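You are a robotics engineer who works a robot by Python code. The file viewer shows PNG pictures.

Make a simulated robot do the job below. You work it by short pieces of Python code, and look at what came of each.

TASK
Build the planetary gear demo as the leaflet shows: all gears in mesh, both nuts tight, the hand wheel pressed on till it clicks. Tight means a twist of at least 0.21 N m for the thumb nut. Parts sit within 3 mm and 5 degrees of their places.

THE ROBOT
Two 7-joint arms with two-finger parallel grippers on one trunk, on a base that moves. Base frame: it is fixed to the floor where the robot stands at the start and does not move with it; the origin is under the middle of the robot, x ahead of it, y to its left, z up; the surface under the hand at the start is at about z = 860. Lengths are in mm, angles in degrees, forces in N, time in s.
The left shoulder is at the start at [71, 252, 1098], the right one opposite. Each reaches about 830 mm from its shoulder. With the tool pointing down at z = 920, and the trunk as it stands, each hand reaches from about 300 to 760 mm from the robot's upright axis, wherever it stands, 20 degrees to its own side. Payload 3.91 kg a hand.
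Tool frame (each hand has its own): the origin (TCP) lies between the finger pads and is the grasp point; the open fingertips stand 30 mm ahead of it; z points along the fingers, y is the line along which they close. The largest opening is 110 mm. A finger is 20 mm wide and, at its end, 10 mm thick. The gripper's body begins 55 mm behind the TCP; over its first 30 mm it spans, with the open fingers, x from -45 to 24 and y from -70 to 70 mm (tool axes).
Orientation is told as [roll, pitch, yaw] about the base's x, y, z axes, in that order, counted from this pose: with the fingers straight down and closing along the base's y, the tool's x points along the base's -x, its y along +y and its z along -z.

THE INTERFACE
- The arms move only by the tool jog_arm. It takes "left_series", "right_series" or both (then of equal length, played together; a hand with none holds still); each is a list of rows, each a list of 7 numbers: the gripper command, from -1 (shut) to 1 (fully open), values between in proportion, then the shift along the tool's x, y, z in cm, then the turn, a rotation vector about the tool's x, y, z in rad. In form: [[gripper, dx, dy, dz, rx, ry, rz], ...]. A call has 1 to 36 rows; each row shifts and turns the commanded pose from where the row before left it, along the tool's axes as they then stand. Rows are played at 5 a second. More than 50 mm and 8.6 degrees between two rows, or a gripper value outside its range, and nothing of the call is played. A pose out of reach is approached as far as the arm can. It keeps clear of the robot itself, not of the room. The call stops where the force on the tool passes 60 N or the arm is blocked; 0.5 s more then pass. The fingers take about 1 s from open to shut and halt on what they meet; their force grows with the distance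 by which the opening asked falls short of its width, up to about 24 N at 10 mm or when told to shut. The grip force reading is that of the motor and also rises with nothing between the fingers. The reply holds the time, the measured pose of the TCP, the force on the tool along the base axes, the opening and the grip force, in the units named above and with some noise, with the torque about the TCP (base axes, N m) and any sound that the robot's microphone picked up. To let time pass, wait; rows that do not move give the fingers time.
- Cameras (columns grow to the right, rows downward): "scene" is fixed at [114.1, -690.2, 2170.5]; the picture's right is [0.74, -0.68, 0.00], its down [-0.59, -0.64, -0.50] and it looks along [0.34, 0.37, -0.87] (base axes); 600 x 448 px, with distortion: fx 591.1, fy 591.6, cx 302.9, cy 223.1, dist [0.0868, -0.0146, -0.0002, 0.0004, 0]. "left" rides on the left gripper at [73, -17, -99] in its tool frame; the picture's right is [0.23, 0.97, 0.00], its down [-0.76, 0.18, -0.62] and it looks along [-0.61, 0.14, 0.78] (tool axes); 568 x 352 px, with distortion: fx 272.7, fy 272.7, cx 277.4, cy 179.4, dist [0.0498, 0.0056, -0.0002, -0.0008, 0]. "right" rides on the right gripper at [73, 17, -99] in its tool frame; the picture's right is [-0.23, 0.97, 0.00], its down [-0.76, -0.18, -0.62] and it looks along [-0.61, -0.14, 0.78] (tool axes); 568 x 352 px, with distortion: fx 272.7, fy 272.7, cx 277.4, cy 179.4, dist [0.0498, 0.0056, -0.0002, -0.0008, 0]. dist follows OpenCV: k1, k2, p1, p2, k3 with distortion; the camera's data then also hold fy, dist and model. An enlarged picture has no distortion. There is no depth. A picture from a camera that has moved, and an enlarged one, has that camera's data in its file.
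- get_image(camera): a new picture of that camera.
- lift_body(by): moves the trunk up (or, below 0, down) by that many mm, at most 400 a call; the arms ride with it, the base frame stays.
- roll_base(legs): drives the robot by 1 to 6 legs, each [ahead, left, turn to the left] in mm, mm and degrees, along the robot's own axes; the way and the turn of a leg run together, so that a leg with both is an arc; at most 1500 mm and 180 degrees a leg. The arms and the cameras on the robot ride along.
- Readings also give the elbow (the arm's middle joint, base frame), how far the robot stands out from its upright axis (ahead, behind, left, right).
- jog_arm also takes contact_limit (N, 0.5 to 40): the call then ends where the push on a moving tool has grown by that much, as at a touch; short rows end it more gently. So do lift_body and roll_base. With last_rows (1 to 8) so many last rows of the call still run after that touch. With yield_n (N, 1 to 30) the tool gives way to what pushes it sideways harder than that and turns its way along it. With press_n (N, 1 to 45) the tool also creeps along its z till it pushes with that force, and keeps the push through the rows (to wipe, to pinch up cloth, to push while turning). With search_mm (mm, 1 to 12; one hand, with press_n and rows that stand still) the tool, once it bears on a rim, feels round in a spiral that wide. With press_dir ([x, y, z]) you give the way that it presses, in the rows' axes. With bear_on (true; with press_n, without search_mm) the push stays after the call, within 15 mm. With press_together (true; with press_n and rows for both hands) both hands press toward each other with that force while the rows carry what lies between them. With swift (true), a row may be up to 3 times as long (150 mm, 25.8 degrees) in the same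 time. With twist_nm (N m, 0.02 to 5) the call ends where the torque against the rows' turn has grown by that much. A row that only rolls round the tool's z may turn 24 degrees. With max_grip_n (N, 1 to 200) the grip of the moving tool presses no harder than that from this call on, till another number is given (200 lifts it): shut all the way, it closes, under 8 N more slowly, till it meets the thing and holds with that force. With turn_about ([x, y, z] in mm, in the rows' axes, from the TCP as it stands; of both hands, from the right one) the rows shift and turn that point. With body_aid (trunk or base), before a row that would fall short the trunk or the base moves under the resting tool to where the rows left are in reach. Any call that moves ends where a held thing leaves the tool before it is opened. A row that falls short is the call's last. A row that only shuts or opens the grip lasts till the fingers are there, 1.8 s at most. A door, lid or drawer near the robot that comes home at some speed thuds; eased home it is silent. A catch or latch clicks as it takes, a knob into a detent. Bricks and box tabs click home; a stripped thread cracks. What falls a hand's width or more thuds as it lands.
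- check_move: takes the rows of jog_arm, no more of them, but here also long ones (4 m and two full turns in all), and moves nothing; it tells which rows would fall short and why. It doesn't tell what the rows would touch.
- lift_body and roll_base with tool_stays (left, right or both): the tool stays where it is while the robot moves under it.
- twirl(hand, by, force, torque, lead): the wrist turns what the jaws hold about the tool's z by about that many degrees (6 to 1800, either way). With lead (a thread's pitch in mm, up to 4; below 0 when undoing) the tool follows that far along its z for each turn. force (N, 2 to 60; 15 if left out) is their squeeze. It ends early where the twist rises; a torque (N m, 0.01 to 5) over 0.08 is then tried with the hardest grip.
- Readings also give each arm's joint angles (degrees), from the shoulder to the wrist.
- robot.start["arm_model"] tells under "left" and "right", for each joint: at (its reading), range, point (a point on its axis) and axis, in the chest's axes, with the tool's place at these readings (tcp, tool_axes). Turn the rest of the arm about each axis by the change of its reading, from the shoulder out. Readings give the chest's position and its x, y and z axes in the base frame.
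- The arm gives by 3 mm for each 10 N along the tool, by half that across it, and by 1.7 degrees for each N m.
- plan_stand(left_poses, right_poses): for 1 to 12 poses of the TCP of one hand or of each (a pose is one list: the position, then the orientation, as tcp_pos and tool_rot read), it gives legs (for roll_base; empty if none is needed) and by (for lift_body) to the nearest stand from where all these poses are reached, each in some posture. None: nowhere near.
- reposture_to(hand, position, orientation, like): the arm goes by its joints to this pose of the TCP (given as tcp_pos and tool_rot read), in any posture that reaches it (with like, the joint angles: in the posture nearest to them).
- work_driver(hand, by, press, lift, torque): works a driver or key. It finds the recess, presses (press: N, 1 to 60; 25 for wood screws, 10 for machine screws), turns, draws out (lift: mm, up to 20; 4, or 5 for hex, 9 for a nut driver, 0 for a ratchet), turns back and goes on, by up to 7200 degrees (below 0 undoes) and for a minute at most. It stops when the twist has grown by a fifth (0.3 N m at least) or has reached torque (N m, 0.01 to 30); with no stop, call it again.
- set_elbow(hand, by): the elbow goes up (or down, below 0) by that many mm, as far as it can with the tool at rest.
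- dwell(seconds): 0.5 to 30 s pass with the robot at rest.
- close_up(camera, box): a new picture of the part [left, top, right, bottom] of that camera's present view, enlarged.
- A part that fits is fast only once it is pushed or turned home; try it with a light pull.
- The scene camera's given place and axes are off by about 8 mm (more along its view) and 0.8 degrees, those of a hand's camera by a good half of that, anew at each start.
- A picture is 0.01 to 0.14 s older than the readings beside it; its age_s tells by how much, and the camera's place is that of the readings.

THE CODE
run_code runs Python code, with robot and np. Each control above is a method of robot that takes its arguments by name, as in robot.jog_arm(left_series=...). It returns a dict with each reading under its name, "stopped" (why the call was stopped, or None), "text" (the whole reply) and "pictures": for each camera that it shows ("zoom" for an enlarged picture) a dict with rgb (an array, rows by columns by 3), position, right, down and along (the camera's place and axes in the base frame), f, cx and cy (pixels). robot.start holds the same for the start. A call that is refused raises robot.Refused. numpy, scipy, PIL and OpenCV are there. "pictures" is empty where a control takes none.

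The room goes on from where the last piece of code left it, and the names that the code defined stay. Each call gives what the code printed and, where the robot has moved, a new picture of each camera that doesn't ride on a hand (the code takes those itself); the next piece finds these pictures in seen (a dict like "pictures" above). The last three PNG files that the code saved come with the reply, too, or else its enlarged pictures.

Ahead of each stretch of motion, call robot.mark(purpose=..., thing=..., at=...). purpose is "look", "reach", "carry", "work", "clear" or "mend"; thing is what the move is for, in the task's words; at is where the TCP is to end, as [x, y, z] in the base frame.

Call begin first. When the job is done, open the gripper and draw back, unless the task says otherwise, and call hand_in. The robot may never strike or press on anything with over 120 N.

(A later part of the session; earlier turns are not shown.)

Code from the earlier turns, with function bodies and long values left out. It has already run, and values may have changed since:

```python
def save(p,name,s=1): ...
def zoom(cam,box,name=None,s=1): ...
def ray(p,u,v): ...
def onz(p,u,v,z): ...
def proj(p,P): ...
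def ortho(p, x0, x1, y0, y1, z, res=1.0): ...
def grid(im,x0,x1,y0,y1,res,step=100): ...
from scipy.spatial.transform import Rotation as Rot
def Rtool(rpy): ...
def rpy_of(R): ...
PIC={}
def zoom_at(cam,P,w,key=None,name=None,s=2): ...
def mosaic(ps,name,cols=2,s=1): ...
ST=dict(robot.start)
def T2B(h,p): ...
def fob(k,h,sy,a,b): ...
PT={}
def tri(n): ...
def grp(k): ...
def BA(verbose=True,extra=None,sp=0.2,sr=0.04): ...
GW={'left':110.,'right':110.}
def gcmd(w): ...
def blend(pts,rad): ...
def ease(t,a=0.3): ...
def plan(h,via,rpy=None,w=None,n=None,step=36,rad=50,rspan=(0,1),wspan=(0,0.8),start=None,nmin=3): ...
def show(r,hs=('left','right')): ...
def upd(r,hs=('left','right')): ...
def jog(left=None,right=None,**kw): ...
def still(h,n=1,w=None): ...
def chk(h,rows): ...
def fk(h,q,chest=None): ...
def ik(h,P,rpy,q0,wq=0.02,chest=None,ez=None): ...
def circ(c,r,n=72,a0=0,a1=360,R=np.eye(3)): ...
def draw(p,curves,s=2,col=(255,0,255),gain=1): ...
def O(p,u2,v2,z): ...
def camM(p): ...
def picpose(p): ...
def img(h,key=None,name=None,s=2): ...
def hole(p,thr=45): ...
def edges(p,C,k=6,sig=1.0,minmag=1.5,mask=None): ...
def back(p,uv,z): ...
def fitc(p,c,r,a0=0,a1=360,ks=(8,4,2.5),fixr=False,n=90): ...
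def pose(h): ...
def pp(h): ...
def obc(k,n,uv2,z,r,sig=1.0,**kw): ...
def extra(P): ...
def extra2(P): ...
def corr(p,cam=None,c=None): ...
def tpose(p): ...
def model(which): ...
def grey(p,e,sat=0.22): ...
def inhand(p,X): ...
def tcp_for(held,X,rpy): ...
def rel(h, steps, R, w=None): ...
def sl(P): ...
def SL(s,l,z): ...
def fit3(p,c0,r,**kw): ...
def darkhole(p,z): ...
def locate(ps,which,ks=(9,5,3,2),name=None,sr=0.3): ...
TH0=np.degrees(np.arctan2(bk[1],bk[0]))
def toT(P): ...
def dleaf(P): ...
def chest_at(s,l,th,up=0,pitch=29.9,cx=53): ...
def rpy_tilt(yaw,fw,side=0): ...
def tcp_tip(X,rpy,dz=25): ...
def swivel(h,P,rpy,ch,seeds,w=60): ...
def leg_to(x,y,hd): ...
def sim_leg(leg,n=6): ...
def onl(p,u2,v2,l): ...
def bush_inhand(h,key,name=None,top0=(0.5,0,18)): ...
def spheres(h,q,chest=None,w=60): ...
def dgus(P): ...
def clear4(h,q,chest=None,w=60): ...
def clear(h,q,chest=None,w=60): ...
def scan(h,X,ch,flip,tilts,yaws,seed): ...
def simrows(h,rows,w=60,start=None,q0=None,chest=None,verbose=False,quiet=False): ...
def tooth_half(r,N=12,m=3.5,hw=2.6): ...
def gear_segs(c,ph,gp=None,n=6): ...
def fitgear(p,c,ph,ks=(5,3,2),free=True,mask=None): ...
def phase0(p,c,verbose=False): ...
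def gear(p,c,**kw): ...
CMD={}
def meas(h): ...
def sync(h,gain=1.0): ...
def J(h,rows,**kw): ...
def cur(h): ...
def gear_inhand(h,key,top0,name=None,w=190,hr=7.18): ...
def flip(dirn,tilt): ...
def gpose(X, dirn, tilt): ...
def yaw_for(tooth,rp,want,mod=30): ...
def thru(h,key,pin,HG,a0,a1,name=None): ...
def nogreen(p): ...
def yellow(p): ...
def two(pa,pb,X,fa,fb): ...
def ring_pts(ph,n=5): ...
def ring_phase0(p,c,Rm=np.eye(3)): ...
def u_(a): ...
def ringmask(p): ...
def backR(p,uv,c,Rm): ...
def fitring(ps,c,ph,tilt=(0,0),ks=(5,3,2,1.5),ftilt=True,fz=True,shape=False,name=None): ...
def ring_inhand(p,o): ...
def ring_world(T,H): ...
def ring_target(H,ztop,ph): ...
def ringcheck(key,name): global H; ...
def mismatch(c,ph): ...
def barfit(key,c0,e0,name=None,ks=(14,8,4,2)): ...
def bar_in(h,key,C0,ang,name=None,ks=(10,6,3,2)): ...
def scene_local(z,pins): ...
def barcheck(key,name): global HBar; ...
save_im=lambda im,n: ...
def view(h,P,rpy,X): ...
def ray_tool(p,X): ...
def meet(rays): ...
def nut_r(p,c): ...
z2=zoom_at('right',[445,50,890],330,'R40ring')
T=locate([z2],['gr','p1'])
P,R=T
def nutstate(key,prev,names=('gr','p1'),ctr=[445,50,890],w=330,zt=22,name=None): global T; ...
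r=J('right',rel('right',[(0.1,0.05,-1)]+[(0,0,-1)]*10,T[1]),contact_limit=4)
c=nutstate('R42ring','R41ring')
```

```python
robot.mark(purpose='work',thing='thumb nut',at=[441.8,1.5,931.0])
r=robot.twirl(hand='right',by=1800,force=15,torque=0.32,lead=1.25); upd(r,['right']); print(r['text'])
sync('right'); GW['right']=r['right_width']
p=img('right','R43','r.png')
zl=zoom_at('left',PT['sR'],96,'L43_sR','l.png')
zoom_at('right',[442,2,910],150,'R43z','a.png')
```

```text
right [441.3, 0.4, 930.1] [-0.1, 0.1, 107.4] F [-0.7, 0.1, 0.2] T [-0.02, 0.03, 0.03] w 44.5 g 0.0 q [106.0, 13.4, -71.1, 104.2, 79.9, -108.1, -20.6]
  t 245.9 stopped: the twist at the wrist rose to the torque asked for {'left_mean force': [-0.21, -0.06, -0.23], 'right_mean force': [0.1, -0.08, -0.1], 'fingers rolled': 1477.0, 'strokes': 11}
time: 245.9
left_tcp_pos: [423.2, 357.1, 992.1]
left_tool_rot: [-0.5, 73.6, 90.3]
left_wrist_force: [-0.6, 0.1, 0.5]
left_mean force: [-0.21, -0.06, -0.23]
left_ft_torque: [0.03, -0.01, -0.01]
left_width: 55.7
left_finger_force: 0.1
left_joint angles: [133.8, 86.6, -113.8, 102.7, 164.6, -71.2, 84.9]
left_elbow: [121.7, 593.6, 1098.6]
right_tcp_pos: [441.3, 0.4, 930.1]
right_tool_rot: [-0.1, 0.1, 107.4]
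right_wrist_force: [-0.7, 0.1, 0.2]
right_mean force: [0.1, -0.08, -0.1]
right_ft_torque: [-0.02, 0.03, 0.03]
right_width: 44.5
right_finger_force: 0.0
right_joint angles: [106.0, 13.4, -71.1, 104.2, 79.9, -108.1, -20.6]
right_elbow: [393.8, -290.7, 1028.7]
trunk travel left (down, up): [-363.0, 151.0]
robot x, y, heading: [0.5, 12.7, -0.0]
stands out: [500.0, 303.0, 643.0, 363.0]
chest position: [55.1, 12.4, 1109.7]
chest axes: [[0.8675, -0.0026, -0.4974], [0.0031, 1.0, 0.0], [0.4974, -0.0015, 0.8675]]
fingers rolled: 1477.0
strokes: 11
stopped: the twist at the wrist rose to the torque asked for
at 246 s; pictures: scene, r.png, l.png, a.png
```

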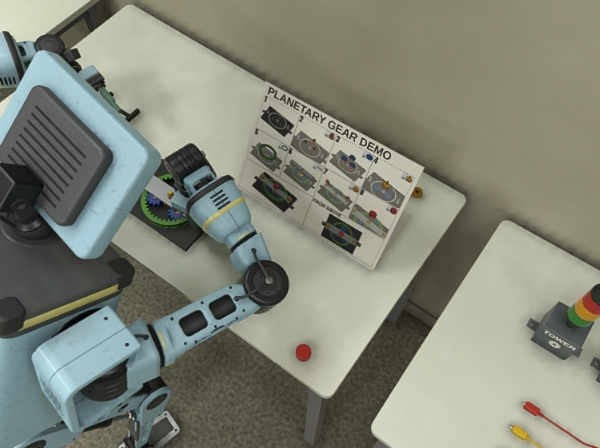

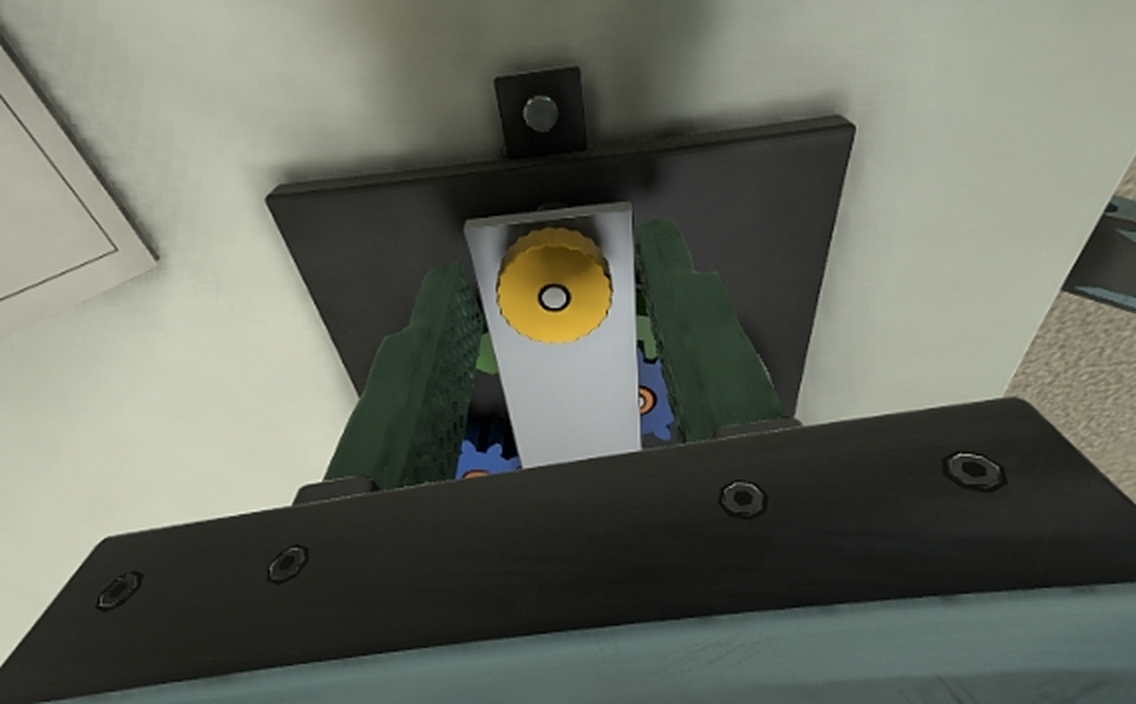

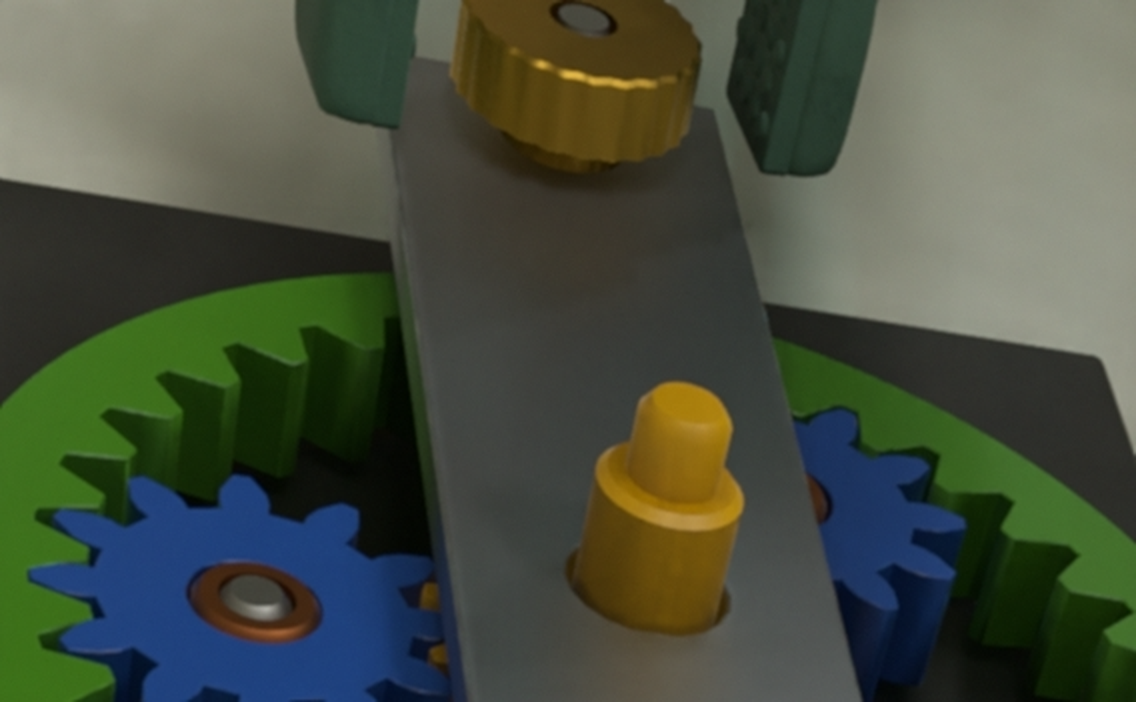

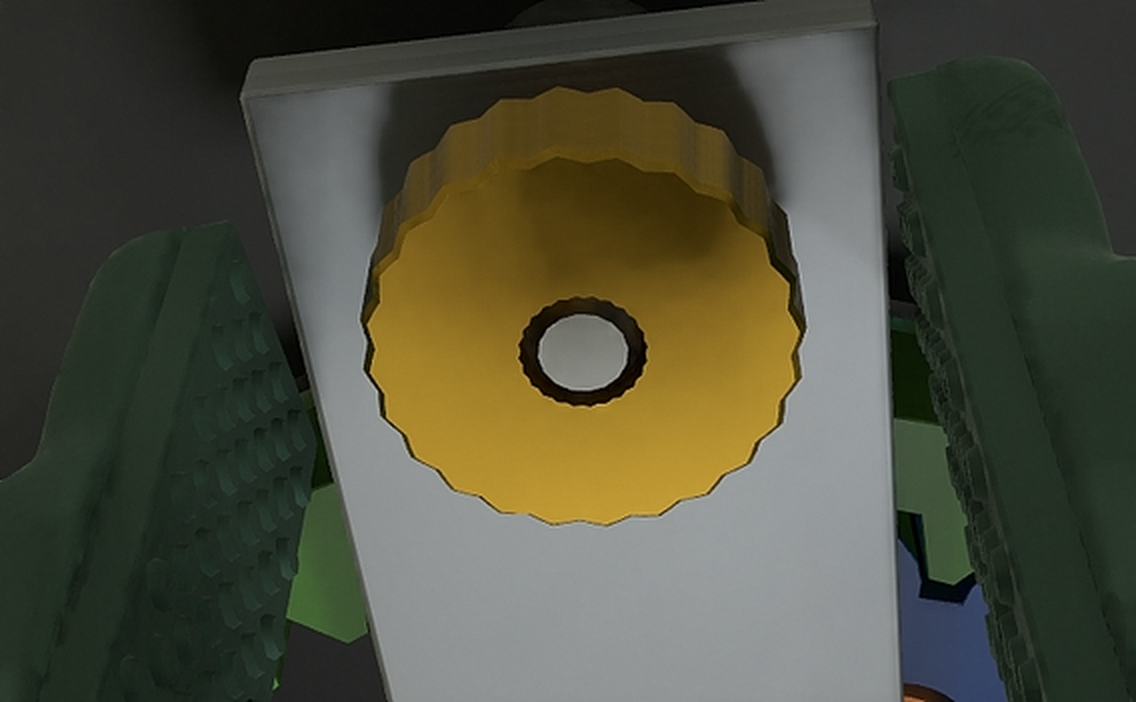

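```python
n2=np.array([905.7,-304.7,872])
s=zoom_at('scene',n2,100,'S26_n2','s.png')
for k in ('R8_n2','R9_n2','R8_full','R9_full','R7_full','R6_full','R10_b'):
    P,R=picpose(PIC[k]); print(k,P,toT(P),rpy_of(R))
mosaic([PIC['R8_full'],PIC['R9_full'],PIC['R7_full'],PIC['R9_n2']],'m.png')
rows=plan('right',[[440,-10,1020],[400,-400,1020],[245.5,-597,1020]],[0,0,12],w=48,rspan=(0.12,1),start=cur('right'),rad=120)
chk('right',rows); simrows('right',rows)
```

```text
R8_n2 [ 868.45 -404.96 1004.55] [[ 196.81   69.39 1004.55]] [  0.11 -19.83  92.56]
R9_n2 [ 866.04 -394.81  897.03] [[196.63  58.95 897.03]] [ -0.15 -20.12  92.2 ]
R8_full [ 868.45 -404.96 1004.55] [[ 196.81   69.39 1004.55]] [  0.11 -19.83  92.56]
R9_full [ 866.04 -394.81  897.03] [[196.63  58.95 897.03]] [ -0.15 -20.12  92.2 ]
R7_full [ 763.88 -495.31 1014.7 ] [[  75.32  135.27 1014.7 ]] [ 0.56 -0.1  59.73]
R6_full [ 247.28 -612.22 1015.14] [[-454.42  138.95 1015.14]] [ 0.57 -0.13 11.89]
R10_b [ 867.01 -394.67  896.61] [[197.61  59.02 896.61]] [ -0.16 -20.16  92.17]
right 28 every row is in reach
sim: max ik err 0.0, min leaflet 106 (row 0, sphere 32), wall 415, table 63 q end [ 110.  117.  -65.  111.  100. -103.  -16.] el [-732.   13. 1134.]
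at 246 s; pictures: scene, s.png, m.png
```

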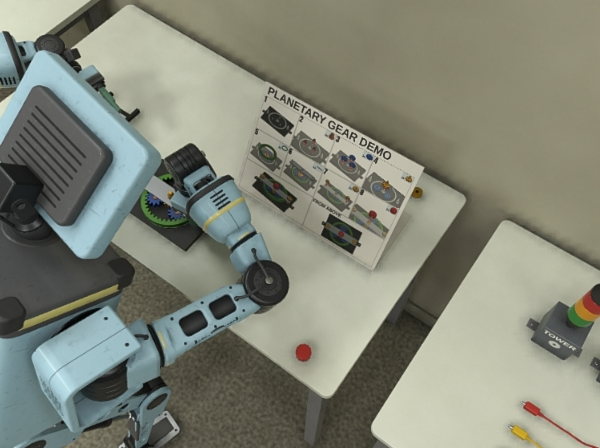

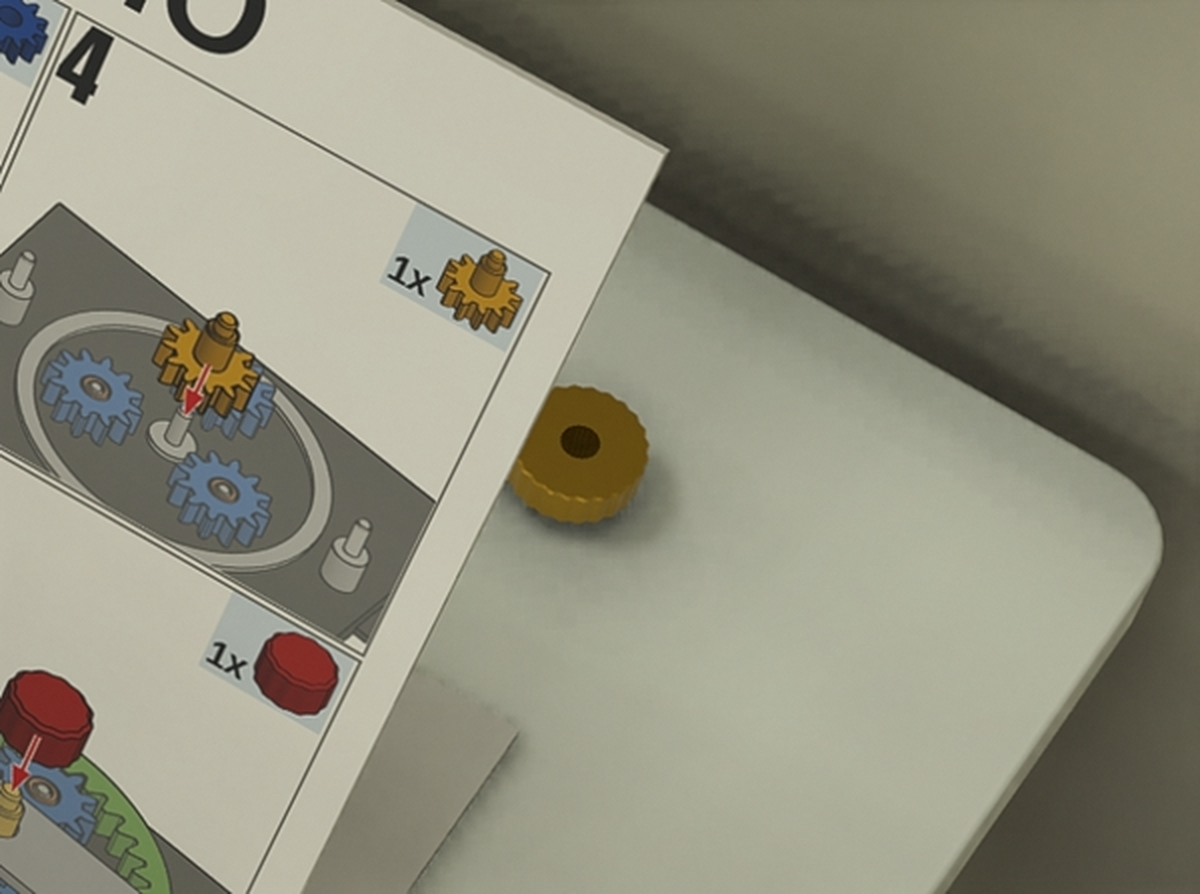

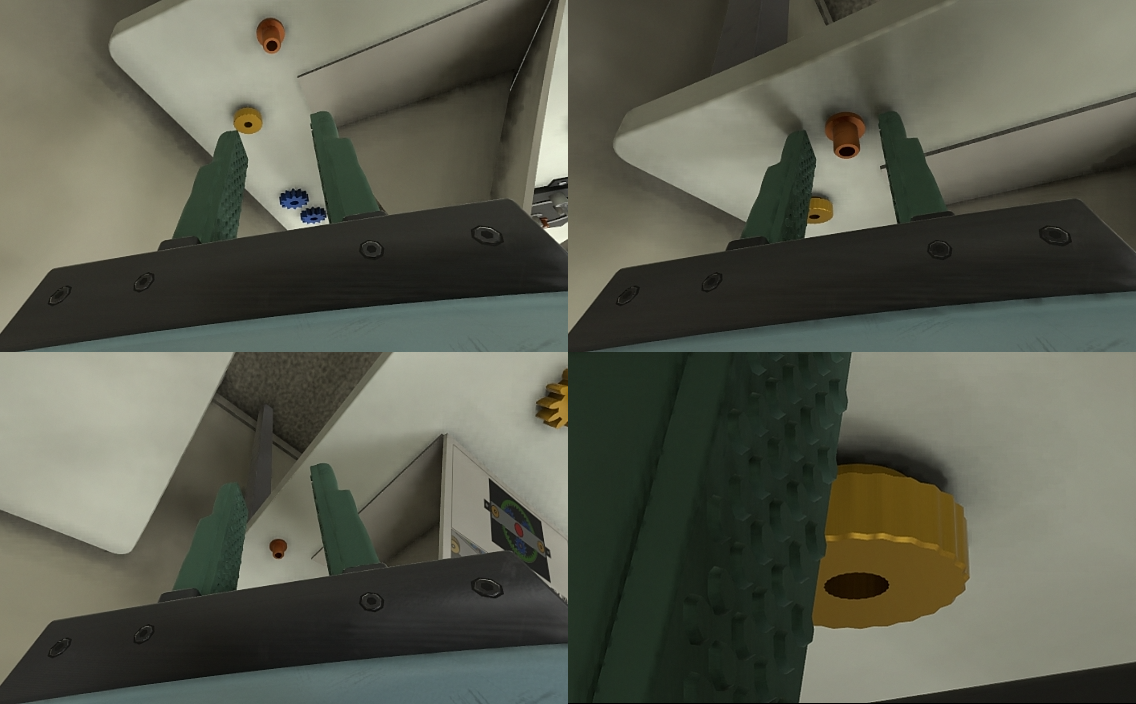

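```python
def chest_at(x,y,hd):
    x0,y0,h0=ST['robot x, y, heading']; Cp=np.array(ST['chest position']); Ca=np.array(ST['chest axes']).T
    Rz=Rot.from_euler('z',hd-h0,degrees=True).as_matrix()
    return (np.array([x,y,0])+Rz@(Cp-[x0,y0,0]),Rz@Ca)
qa=simrows.q.copy()
# triangulate nut 2 from the older hand views
fa=lambda p,X: fitc(p,X,4.25,ks=(12,6,3))
X,_,_=two(PIC['R8_n2'],PIC['R9_n2'],np.array([905.7,-304.7,874]),fa,fa); print(X,toT(X))
print(fitc(PIC['R8_n2'],X,4.25)[0], fit3(PIC['R8_n2'],X,4.25))
n2=np.array([906,-303.5,872.])
for st in [(-480,-225,35),(-480,-200,35)]:
  ch=chest_at(*SL(st[0],st[1],0)[:2],TH0+st[2])
  P0,R0,_=fk('right',qa,ch); print(st,toT(P0),rpy_of(R0))
  for tilt,yw in [(25,80),(30,70),(30,80),(35,70),(35,60),(40,65)]:
    rpy=[0,-tilt,TH0+yw]; g=tcp_for([0,0,22],n2-[0,0,4],rpy); pre=g-Rtool(rpy)[:,2]*45
    rows=plan('right',[SL(200,100,1005),pre,g],rpy,start=(P0,R0),rspan=(0,0.7))
    print(tilt,yw,end=' '); simrows('right',rows,w=48,start=(P0,R0),q0=qa,chest=ch)
```

```text
(array([ 905.63, -303.94,  873.91]), np.float64(4.188079322690921), np.float64(0.01354863518240057), 90) (array([ 905.37, -303.83,  873.91]), np.float64(4.206235632994097), np.float64(0.016798429341581045), 90) miss [np.float64(0.14), np.float64(0.14)]
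[ 905.5  -303.89  873.91] [[254.64 -21.43 873.91]]
[ 905.63 -303.94  873.91] (array([ 906.36, -300.95,  870.98]), np.float64(0.013578111589725328), 90)
(-480, -225, 35) [[  70.38  133.95 1019.26]] [ 0.03 -0.23 59.33]
25 80 sim: max ik err 0.0, min leaflet 41 (row 11, sphere 6), wall 31, table 18 q end [103.  86. -78.  79. 111. -70. -57.] el [ -45.  181. 1090.]
30 70 sim: max ik err 0.0, min leaflet 49 (row 11, sphere 6), wall 39, table 17 q end [106.  90. -84.  84. 113. -60. -49.] el [ -62.  197. 1095.]
30 80 sim: max ik err 0.0, min leaflet 54 (row 11, sphere 6), wall 32, table 17 q end [105.  87. -82.  78. 117. -66. -62.] el [ -51.  187. 1091.]
35 70 sim: max ik err 0.0, min leaflet 61 (row 11, sphere 6), wall 41, table 16 q end [107.  92. -88.  84. 120. -56. -54.] el [ -70.  203. 1096.]
35 60 sim: max ik err 0.0, min leaflet 54 (row 11, sphere 6), wall 51, table 16 q end [108.  94. -89.  90. 112. -50. -39.] el [ -81.  211. 1099.]
40 65 sim: max ik err 0.0, min leaflet 67 (row 11, sphere 35), wall 49, table 15 q end [110.  94. -93.  87. 123. -48. -53.] el [ -83.  213. 1097.]
(-480, -200, 35) [[  70.38  158.96 1019.26]] [ 0.03 -0.23 59.33]
25 80 sim: max ik err 0.0, min leaflet 46 (row 12, sphere 6), wall 31, table 18 q end [101.  84. -76.  80. 109. -69. -53.] el [ -38.  199. 1086.]
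30 70 sim: max ik err 0.0, min leaflet 54 (row 12, sphere 6), wall 39, table 17 q end [106.  88. -84.  86. 111. -59. -45.] el [ -55.  215. 1093.]
30 80 sim: max ik err 0.0, min leaflet 59 (row 12, sphere 6), wall 32, table 17 q end [105.  86. -82.  80. 115. -65. -58.] el [ -44.  205. 1089.]
35 70 sim: max ik err 0.0, min leaflet 66 (row 12, sphere 6), wall 41, table 16 q end [107.  90. -88.  86. 117. -55. -50.] el [ -62.  222. 1094.]
35 60 sim: max ik err 0.0, min leaflet 57 (row 8, sphere 19), wall 51, table 16 q end [108.  92. -88.  92. 109. -49. -34.] el [ -72.  230. 1097.]
40 65 sim: max ik err 0.0, min leaflet 67 (row 12, sphere 35), wall 49, table 15 q end [111.  93. -93.  89. 120. -47. -48.] el [ -75.  232. 1096.]
at 246 s; pictures: none, as the robot has not moved
```

```python
s=img('scene','S27')
tw=O(s,1140,640,930); print('tower',tw,toT(tw))
rows=plan('right',[[440,-10,1020],[400,-400,1020],[255,-590,1015]],[0,-28,40],w=46,rspan=(0.12,1),start=cur('right'),rad=120)
chk('right',rows); simrows('right',rows); qa=simrows.q.copy()
tx,ty=SL(-480,-215,0)[:2]; leg=leg_to(tx,ty,TH0+35); print(leg,tx,ty)
x,y,h0=ST['robot x, y, heading']
for t in np.linspace(0,1,7):
    th=np.radians(leg[2]*t); a=np.radians(h0)+th/2; k=t*(np.sinc(th/2/np.pi))
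    d=k*np.array([[np.cos(a),-np.sin(a)],[np.sin(a),np.cos(a)]])@leg[:2]; ch=chest_at(x+d[0],y+d[1],h0+leg[2]*t)
    o=spheres('right',qa,ch,46)
    print(round(t,2),toT(fk('right',qa,ch)[0]).round(),np.round(clear('right',qa,ch,46)),'tower',(np.linalg.norm(o[:,:2]-tw[:2],axis=1)-o[:,3]).min().round(),'left',fk('left',ST['left_joint angles'],ch)[0].round(),np.round(clear('left',ST['left_joint angles'],ch)))
```

```text
tower [ 861.73 -758.93  930.  ] [[114.5  413.77 930.  ]]
right 28 every row is in reach
sim: max ik err 0.0, min leaflet 106 (row 0, sphere 32), wall 415, table 63 q end [113. 125. -74. 106. 120. -84. -57.] el [-770.  -15. 1126.]
[19.871499976396088, -328.5703263223921, 47.35482691579175] 146.4109956699562 -271.9648259287307
0.0 [[-442.  119. 1014.]] [464.  32. 760. 144.] tower 588.0 left [424. 357. 993.] [343.  32. 327. 105.]
0.17 [[-360.  151. 1014.]] [401.  32. 674. 144.] tower 494.0 left [380. 357. 993.] [369.  32. 393. 105.]
0.33 [[-274.  172. 1014.]] [340.  32. 582. 144.] tower 403.0 left [336. 352. 993.] [393.  32. 448. 105.]
0.5 [[-185.  180. 1014.]] [281.  32. 488. 144.] tower 321.0 left [293. 340. 993.] [413.  32. 500. 105.]
0.67 [[ -97.  176. 1014.]] [223.  32. 393. 144.] tower 245.0 left [253. 323. 993.] [431.  32. 546. 105.]
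0.83 [[ -10.  160. 1014.]] [170.  32. 301. 144.] tower 182.0 left [215. 300. 993.] [447.  32. 590. 105.]
1.0 [[  74.  133. 1014.]] [117.  35. 213. 144.] tower 152.0 left [180. 273. 993.] [460.  32. 633. 105.]
at 246 s; pictures: scene
```

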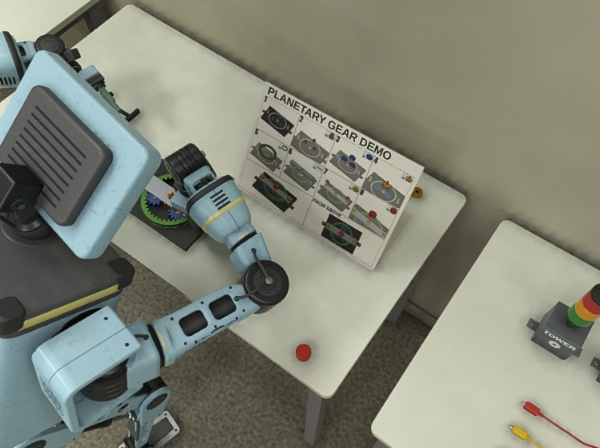

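```python
robot.mark(purpose='clear',thing='thumb nut',at=[255,-590,1015])
r=J('right',rows)
if r['stopped'] is None:
    leg=leg_to(*SL(-480,-225,0)[:2],TH0+35); print(leg); sim_leg(leg,3)
    robot.mark(purpose='reach',thing='thumb nut',at=[905.0,-316.0,892.0])
    r=robot.roll_base(legs=[leg]); upd(r); print(r['robot x, y, heading']); sync('right'); sync('left')
p=img('right','R44','r.png'); z=zoom_at('right',n2,96,'R44_n2','a.png')
```

```text
right [254.0, -589.8, 1012.1] [-0.1, -27.9, 40.0] F [1.0, -0.1, 0.6] T [0.01, -0.01, 0.0] w 44.5 g 0.1 q [124.2, 123.4, -77.8, 106.8, 115.4, -89.7, -53.5]
  t 252.0 stopped: None {"right joints allow a turn about the tool's z of": [260.0, -120.0]}
[21.8921700438106, -318.4785663468109, 47.35482691579175]
0.00 axis [[-562. -524.    0.]] (array([[ -74., -770.,  993.]]), array([343.,  32., 327., 104.])) (array([[-442.,  118., 1013.]]), array([463.,  32., 757., 143.]))
0.33 axis [[-563. -418.    0.]] (array([[-160., -787.,  993.]]), array([395.,  32., 446., 104.])) (array([[-273.,  167., 1013.]]), array([336.,  32., 579., 143.]))
0.67 axis [[-535. -316.    0.]] (array([[-248., -781.,  993.]]), array([436.,  32., 545., 104.])) (array([[ -97.,  169., 1013.]]), array([217.,  32., 393., 143.]))
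1.00 axis [[-480. -225.    0.]] (array([[-330., -750.,  993.]]), array([468.,  32., 632., 104.])) (array([[  73.,  122., 1013.]]), array([108.,  35., 214., 143.]))
left [178.1, 279.6, 993.0] [-0.4, 73.7, 137.8] F [0.1, -0.1, 0.6] T [0.01, -0.02, 0.04] w 55.7 g 0.0 q [133.5, 86.5, -114.0, 102.6, 164.6, -71.1, 84.5]
right [760.7, -485.2, 1011.6] [0.1, -28.0, 87.4] F [-0.6, -0.2, 0.3] T [0.0, -0.01, -0.01] w 44.5 g 0.1 q [124.2, 123.4, -77.8, 106.7, 115.4, -89.7, -53.5]
  t 255.7 stopped: None 
[145.5, -264.0, 47.3]
at 256 s; pictures: scene, r.png, a.png
```

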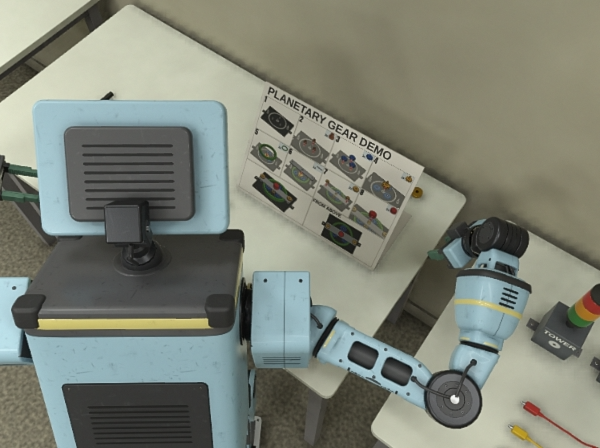

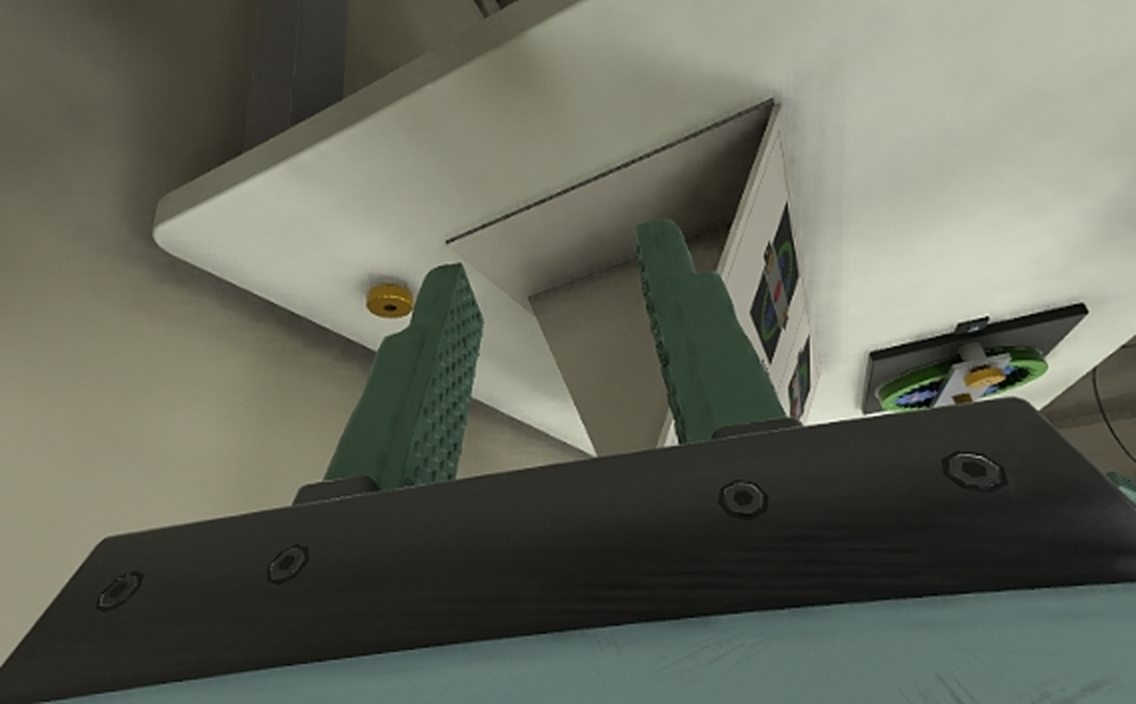

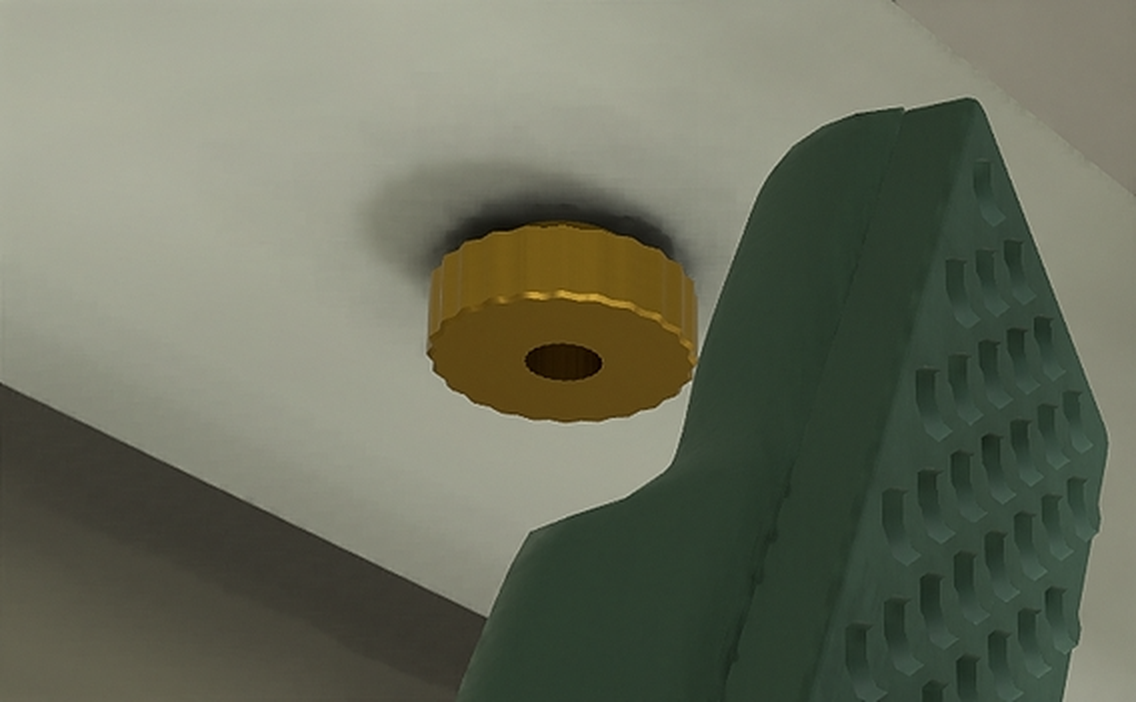

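```python
z=PIC['R44_n2']; g=O(z,563,361,872); print(g, fit3(z,g,4.25), fitc(z,g,4.25))
print('leaflet corner',toT(O(PIC['R44'],777,100,859)))
rpy=[0,-28,87.4]
n2=np.array([905.5,-303.5,872.])
hk=np.array([2.5,0,27.0])   # knurl centre in tool
G=tcp_for(hk,n2-[0,0,5],rpy); print('grasp',G,'corner z',(G+Rtool(rpy)@[10,0,30])[2],(G+Rtool(rpy)@[-10,0,30])[2])
pre=G-Rtool(rpy)[:,2]*34
rows=plan('right',[SL(225,75,985),pre],rpy,w=48,start=cur('right'),rad=90,step=28)
chk('right',rows); simrows('right',rows,w=48,verbose=True)
```

```text
[ 907.13 -301.36  872.  ] (array([ 907.79, -300.16,  871.32]), np.float64(0.012051798531082625), 90) (array([ 907.2 , -301.19,  872.  ]), np.float64(4.235059795964523), np.float64(0.012051798531082625), 90)
leaflet corner [[  1.54  -1.77 859.  ]]
grasp [ 905.03 -313.96  892.01] corner z 860.8301205005291 870.2195517562469
right 13 every row is in reach
0 [  77.  124. 1012.] [124. 123. -78. 106. 115. -90. -53.] el [-236.  275. 1095.] [108.  35. 210. 142.] 0.0
1 [  87.  121. 1010.] [124. 121. -78. 105. 115. -89. -53.] el [-227.  274. 1095.] [103.  35. 201. 140.] 0.0
2 [ 103.  116. 1007.] [124. 118. -79. 103. 114. -88. -53.] el [-211.  271. 1097.] [ 95.  35. 184. 137.] 0.0
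3 [ 126.  108. 1003.] [123. 115. -80.  99. 113. -87. -53.] el [-189.  266. 1098.] [ 88.  28. 162. 133.] 0.0
4 [151. 100. 998.] [123. 110. -81.  95. 113. -86. -54.] el [-165.  259. 1100.] [ 79.  28. 136. 128.] 0.0
5 [175.  90. 992.] [122. 106. -82.  91. 112. -84. -54.] el [-142.  250. 1102.] [ 76.  28. 112. 122.] 0.0
6 [198.  78. 983.] [122. 102. -83.  87. 112. -83. -55.] el [-121.  239. 1103.] [ 73.  18.  89. 113.] 0.0
7 [218.  63. 972.] [121.  98. -84.  84. 112. -80. -55.] el [-102.  228. 1103.] [ 72.  18.  70. 102.] 0.0
8 [232.  45. 958.] [120.  95. -86.  82. 112. -77. -55.] el [ -87.  218. 1103.] [71. 19. 55. 88.] 0.0
9 [239.  28. 942.] [118.  93. -87.  82. 112. -74. -54.] el [ -77.  211. 1102.] [69. 19. 48. 72.] 0.0
10 [243.  15. 931.] [117.  92. -88.  82. 112. -72. -53.] el [ -70.  206. 1101.] [66.  6. 44. 61.] 0.0
11 [246.   7. 925.] [116.  91. -88.  82. 112. -70. -53.] el [ -66.  203. 1100.] [60.  6. 42. 54.] 0.0
12 [247.   5. 922.] [116.  91. -88.  82. 112. -70. -53.] el [ -65.  202. 1100.] [58.  6. 41. 52.] 0.0
sim: max ik err 0.0, min leaflet 58 (row 12, sphere 6), wall 41, table 52 q end [116.  91. -88.  82. 112. -70. -53.] el [ -65.  202. 1100.]
at 256 s; pictures: scene
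```

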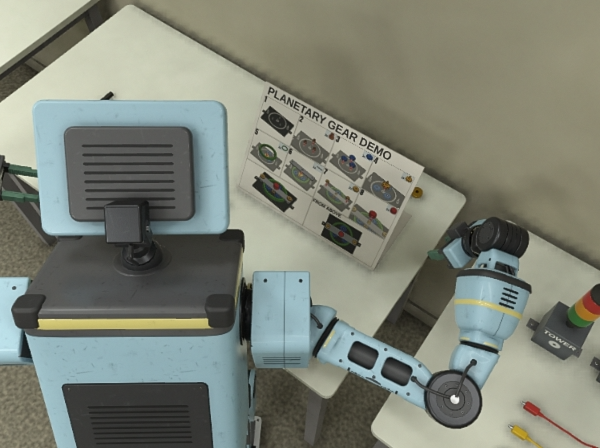

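```python
r=J('right',rows)
z=zoom_at('right',n2,170,'R45z')
c=fitc(z,n2,4.25,ks=(25,12,6,3)); print(c,fit3(z,c[0],4.24))
save_im(draw(z,[circ(c[0],c[1],24),circ(c[0]-[0,0,.5],14.8,48)]),'a.png')
zoom_at('scene',n2,100,'S28_n2','s.png')
```

```text
right [904.6, -332.1, 922.3] [-0.1, -28.2, 87.5] F [1.0, 0.0, -0.3] T [-0.01, 0.03, -0.04] w 47.4 g 0.1 q [112.6, 90.6, -84.8, 82.2, 112.3, -70.1, -52.8]
  t 258.7 stopped: None {"right joints allow a turn about the tool's z of": [220.0, -120.0]}
(array([ 905.96, -299.79,  872.  ]), np.float64(4.293219697010312), np.float64(0.011299350006397368), 90) (array([ 905.66, -301.5 ,  873.29]), np.float64(0.011399578535863597), 90)
at 259 s; pictures: scene, a.png, s.png
```

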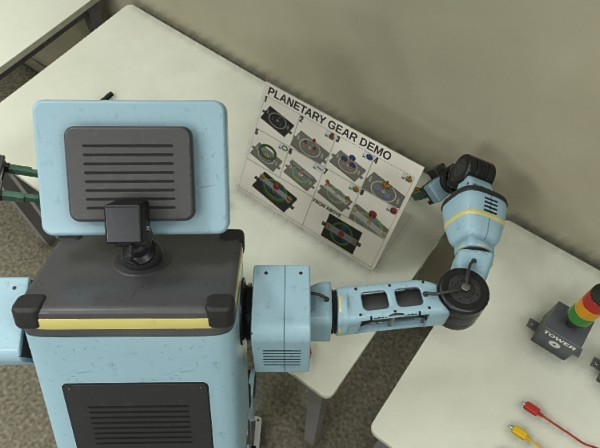

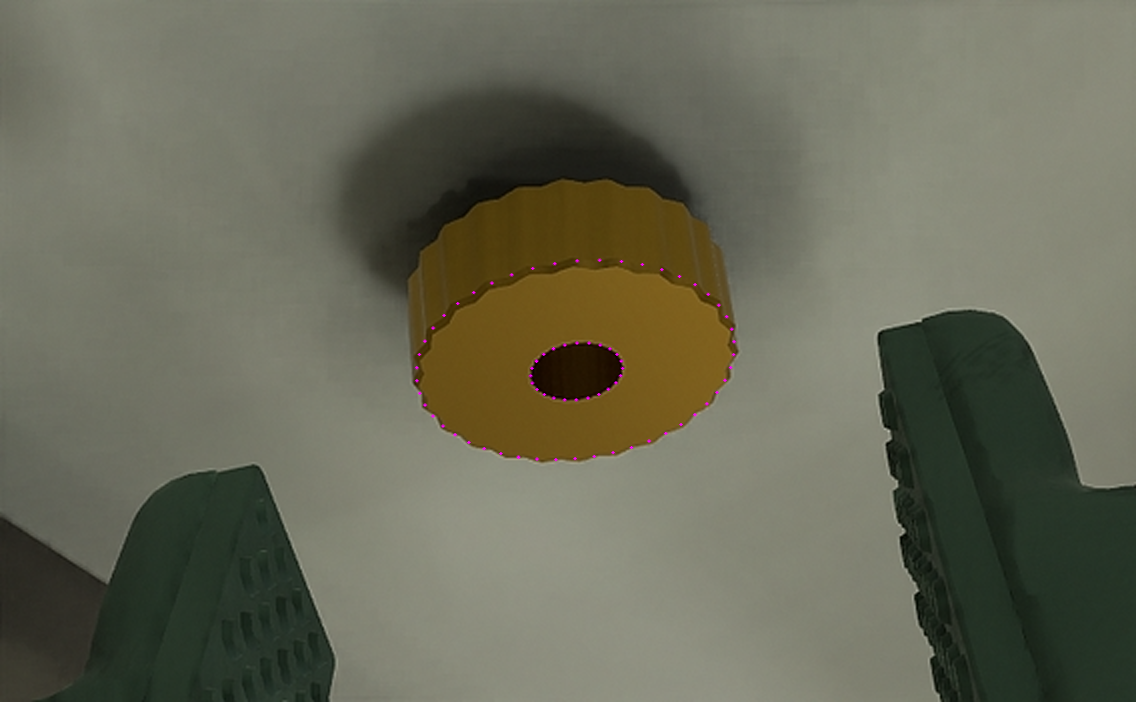

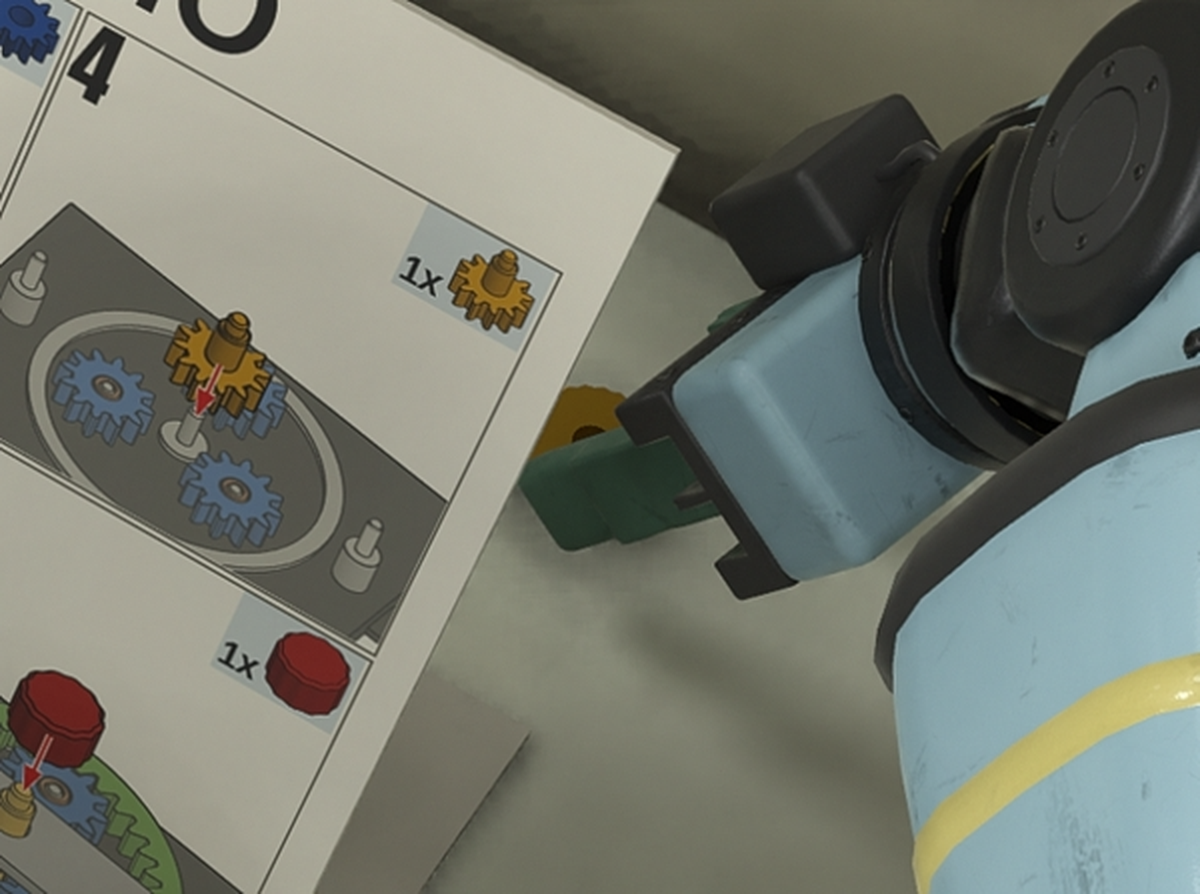

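```python
def nut_r(p,c,yaw=60):
    e=edges(p,circ(c,14.4,300,yaw-80,yaw+80),6); X=back(p,e,c[2]); r=np.linalg.norm((X-c)[:,:2],axis=1); return np.percentile(r,[5,50,95])
def nut3(p,g,yaw):
    c=fitc(p,g,4.25,ks=(20,10,5,3)); rr_=nut_r(p,c[0],yaw); o=corr(p)['position']; k=14.43/rr_[1]
    print('hole r',c[1].round(3),'outer',rr_,'k',round(k,4),round(4.27/c[1],4)); return o+(c[0]-o)*(0.6*k+0.4*4.27/c[1])
z=PIC['R45z']; X=nut3(z,n2,87); Pz,Rz_=picpose(z); print(X,Pz,rpy_of(Rz_))
Rc=CMD['right'][1]
G=X-[0,0,5]-Rz_@hk; print(G,G-Pz)
d=G-Pz
r=J('right',rel('right',[d*f for f in (0.2,0.3,0.3,0.2)],Rc,w=42),contact_limit=6)
z=zoom_at('right',X,200,'R46z')
X=nut3(z,X,87); print(X,inhand(z,X-[0,0,5]))
save_im(draw(z,[circ(X,4.25,24),circ(X-[0,0,.5],14.8,48)]),'a.png')
```

```text
hole r 4.293 outer [14.17 14.47 14.76] k 0.9971 0.9946
[ 905.86 -300.33  872.41] [ 902.91 -329.7   923.32] [  0.18 -28.    87.31]
[ 905.46 -310.79  892.42] [  2.55  18.91 -30.9 ]
right [905.9, -312.9, 892.2] [0.0, -28.0, 87.4] F [-0.9, -0.4, 0.4] T [0.02, 0.0, 0.01] w 42.6 g 0.1 q [109.4, 87.8, -86.5, 81.3, 112.9, -65.0, -53.0]
  t 260.5 stopped: None {"right joints allow a turn about the tool's z of": [220.0, -120.0]}
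hole r 4.259 outer [14.06 14.35 14.59] k 1.0055 1.0025
[ 906.71 -300.82  872.1 ] [ 2.77 -0.18 26.37]
at 261 s; pictures: scene, a.png
```

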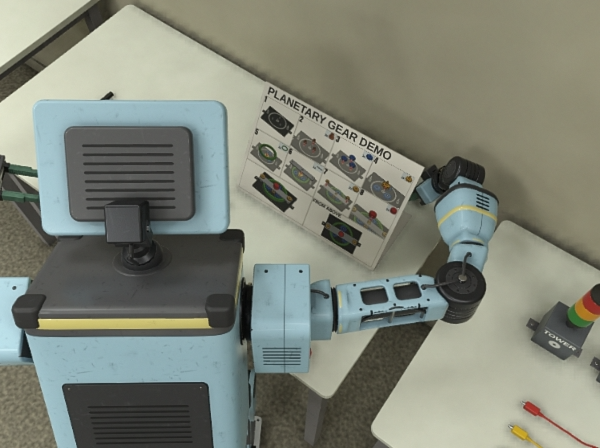

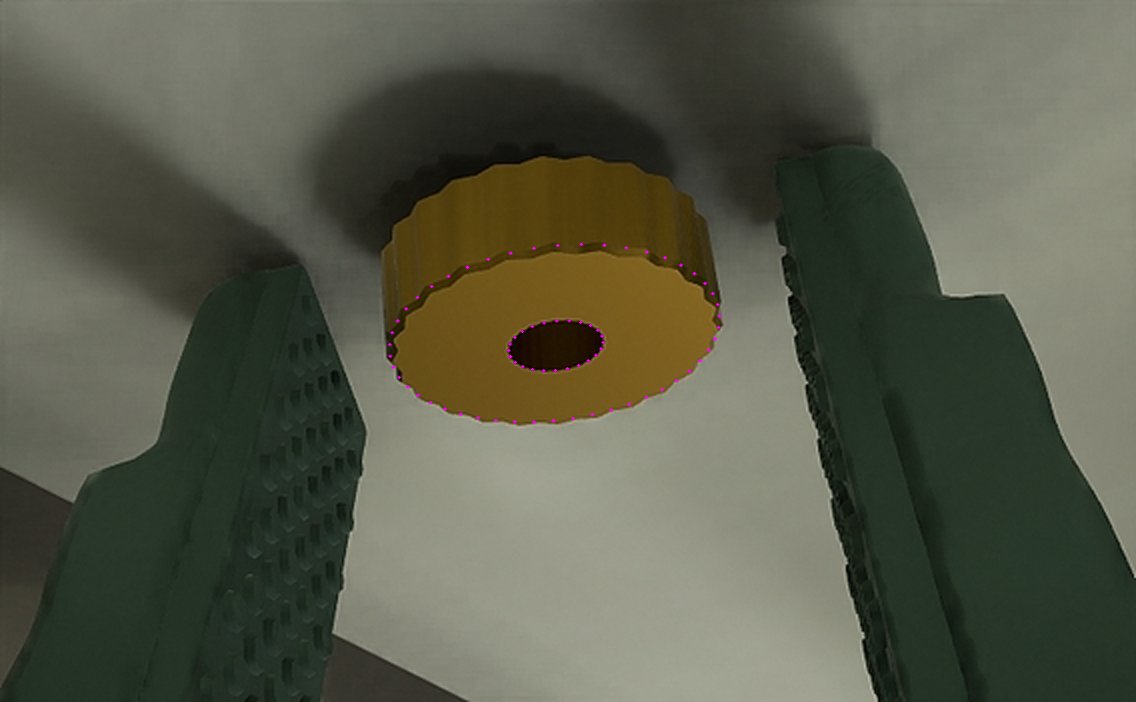

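```python
r=J('right',still('right',1,0),max_grip_n=200)
z=zoom_at('right',X,200,'R47z')
X=nut3(z,X,87); ht=inhand(z,X); Pz,Rz_=picpose(z); hn=Rz_.T@[0,0,1]; print(X,'top in hand',ht,'axis',hn)
save_im(draw(z,[circ(X,4.25,24),circ(X-[0,0,.5],14.8,48)]),'a.png')
rows=plan('right',[SL(248,0,935),SL(215,85,990),SL(75,125,1012)],[0,-28,87.4],start=cur('right'),rad=70,step=28)
chk('right',rows); simrows('right',rows,w=30)
```

```text
right [905.8, -313.0, 892.3] [0.0, -28.0, 87.4] F [0.8, -0.7, -0.4] T [0.01, -0.01, -0.02] w 28.2 g 23.9 q [109.4, 87.8, -86.5, 81.3, 112.8, -65.0, -53.0]
  t 261.1 stopped: None {'left_mean force': [0.05, -0.36, -0.26], 'right_mean force': [-0.32, -0.13, 0.05], "right joints allow a turn about the tool's z of": [220.0, -120.0]}
hole r 4.272 outer [14.13 14.36 14.61] k 1.0047 0.9996
[ 906.99 -300.59  871.91] top in hand [ 0.2  -0.52 22.3 ] axis [-0.47  0.   -0.88]
right 15 every row is in reach
sim: max ik err 0.0, min leaflet 46 (row 0, sphere 6), wall 35, table 24 q end [120. 124. -77. 106. 117. -88. -55.] el [-242.  276. 1106.]
at 261 s; pictures: scene, a.png
```

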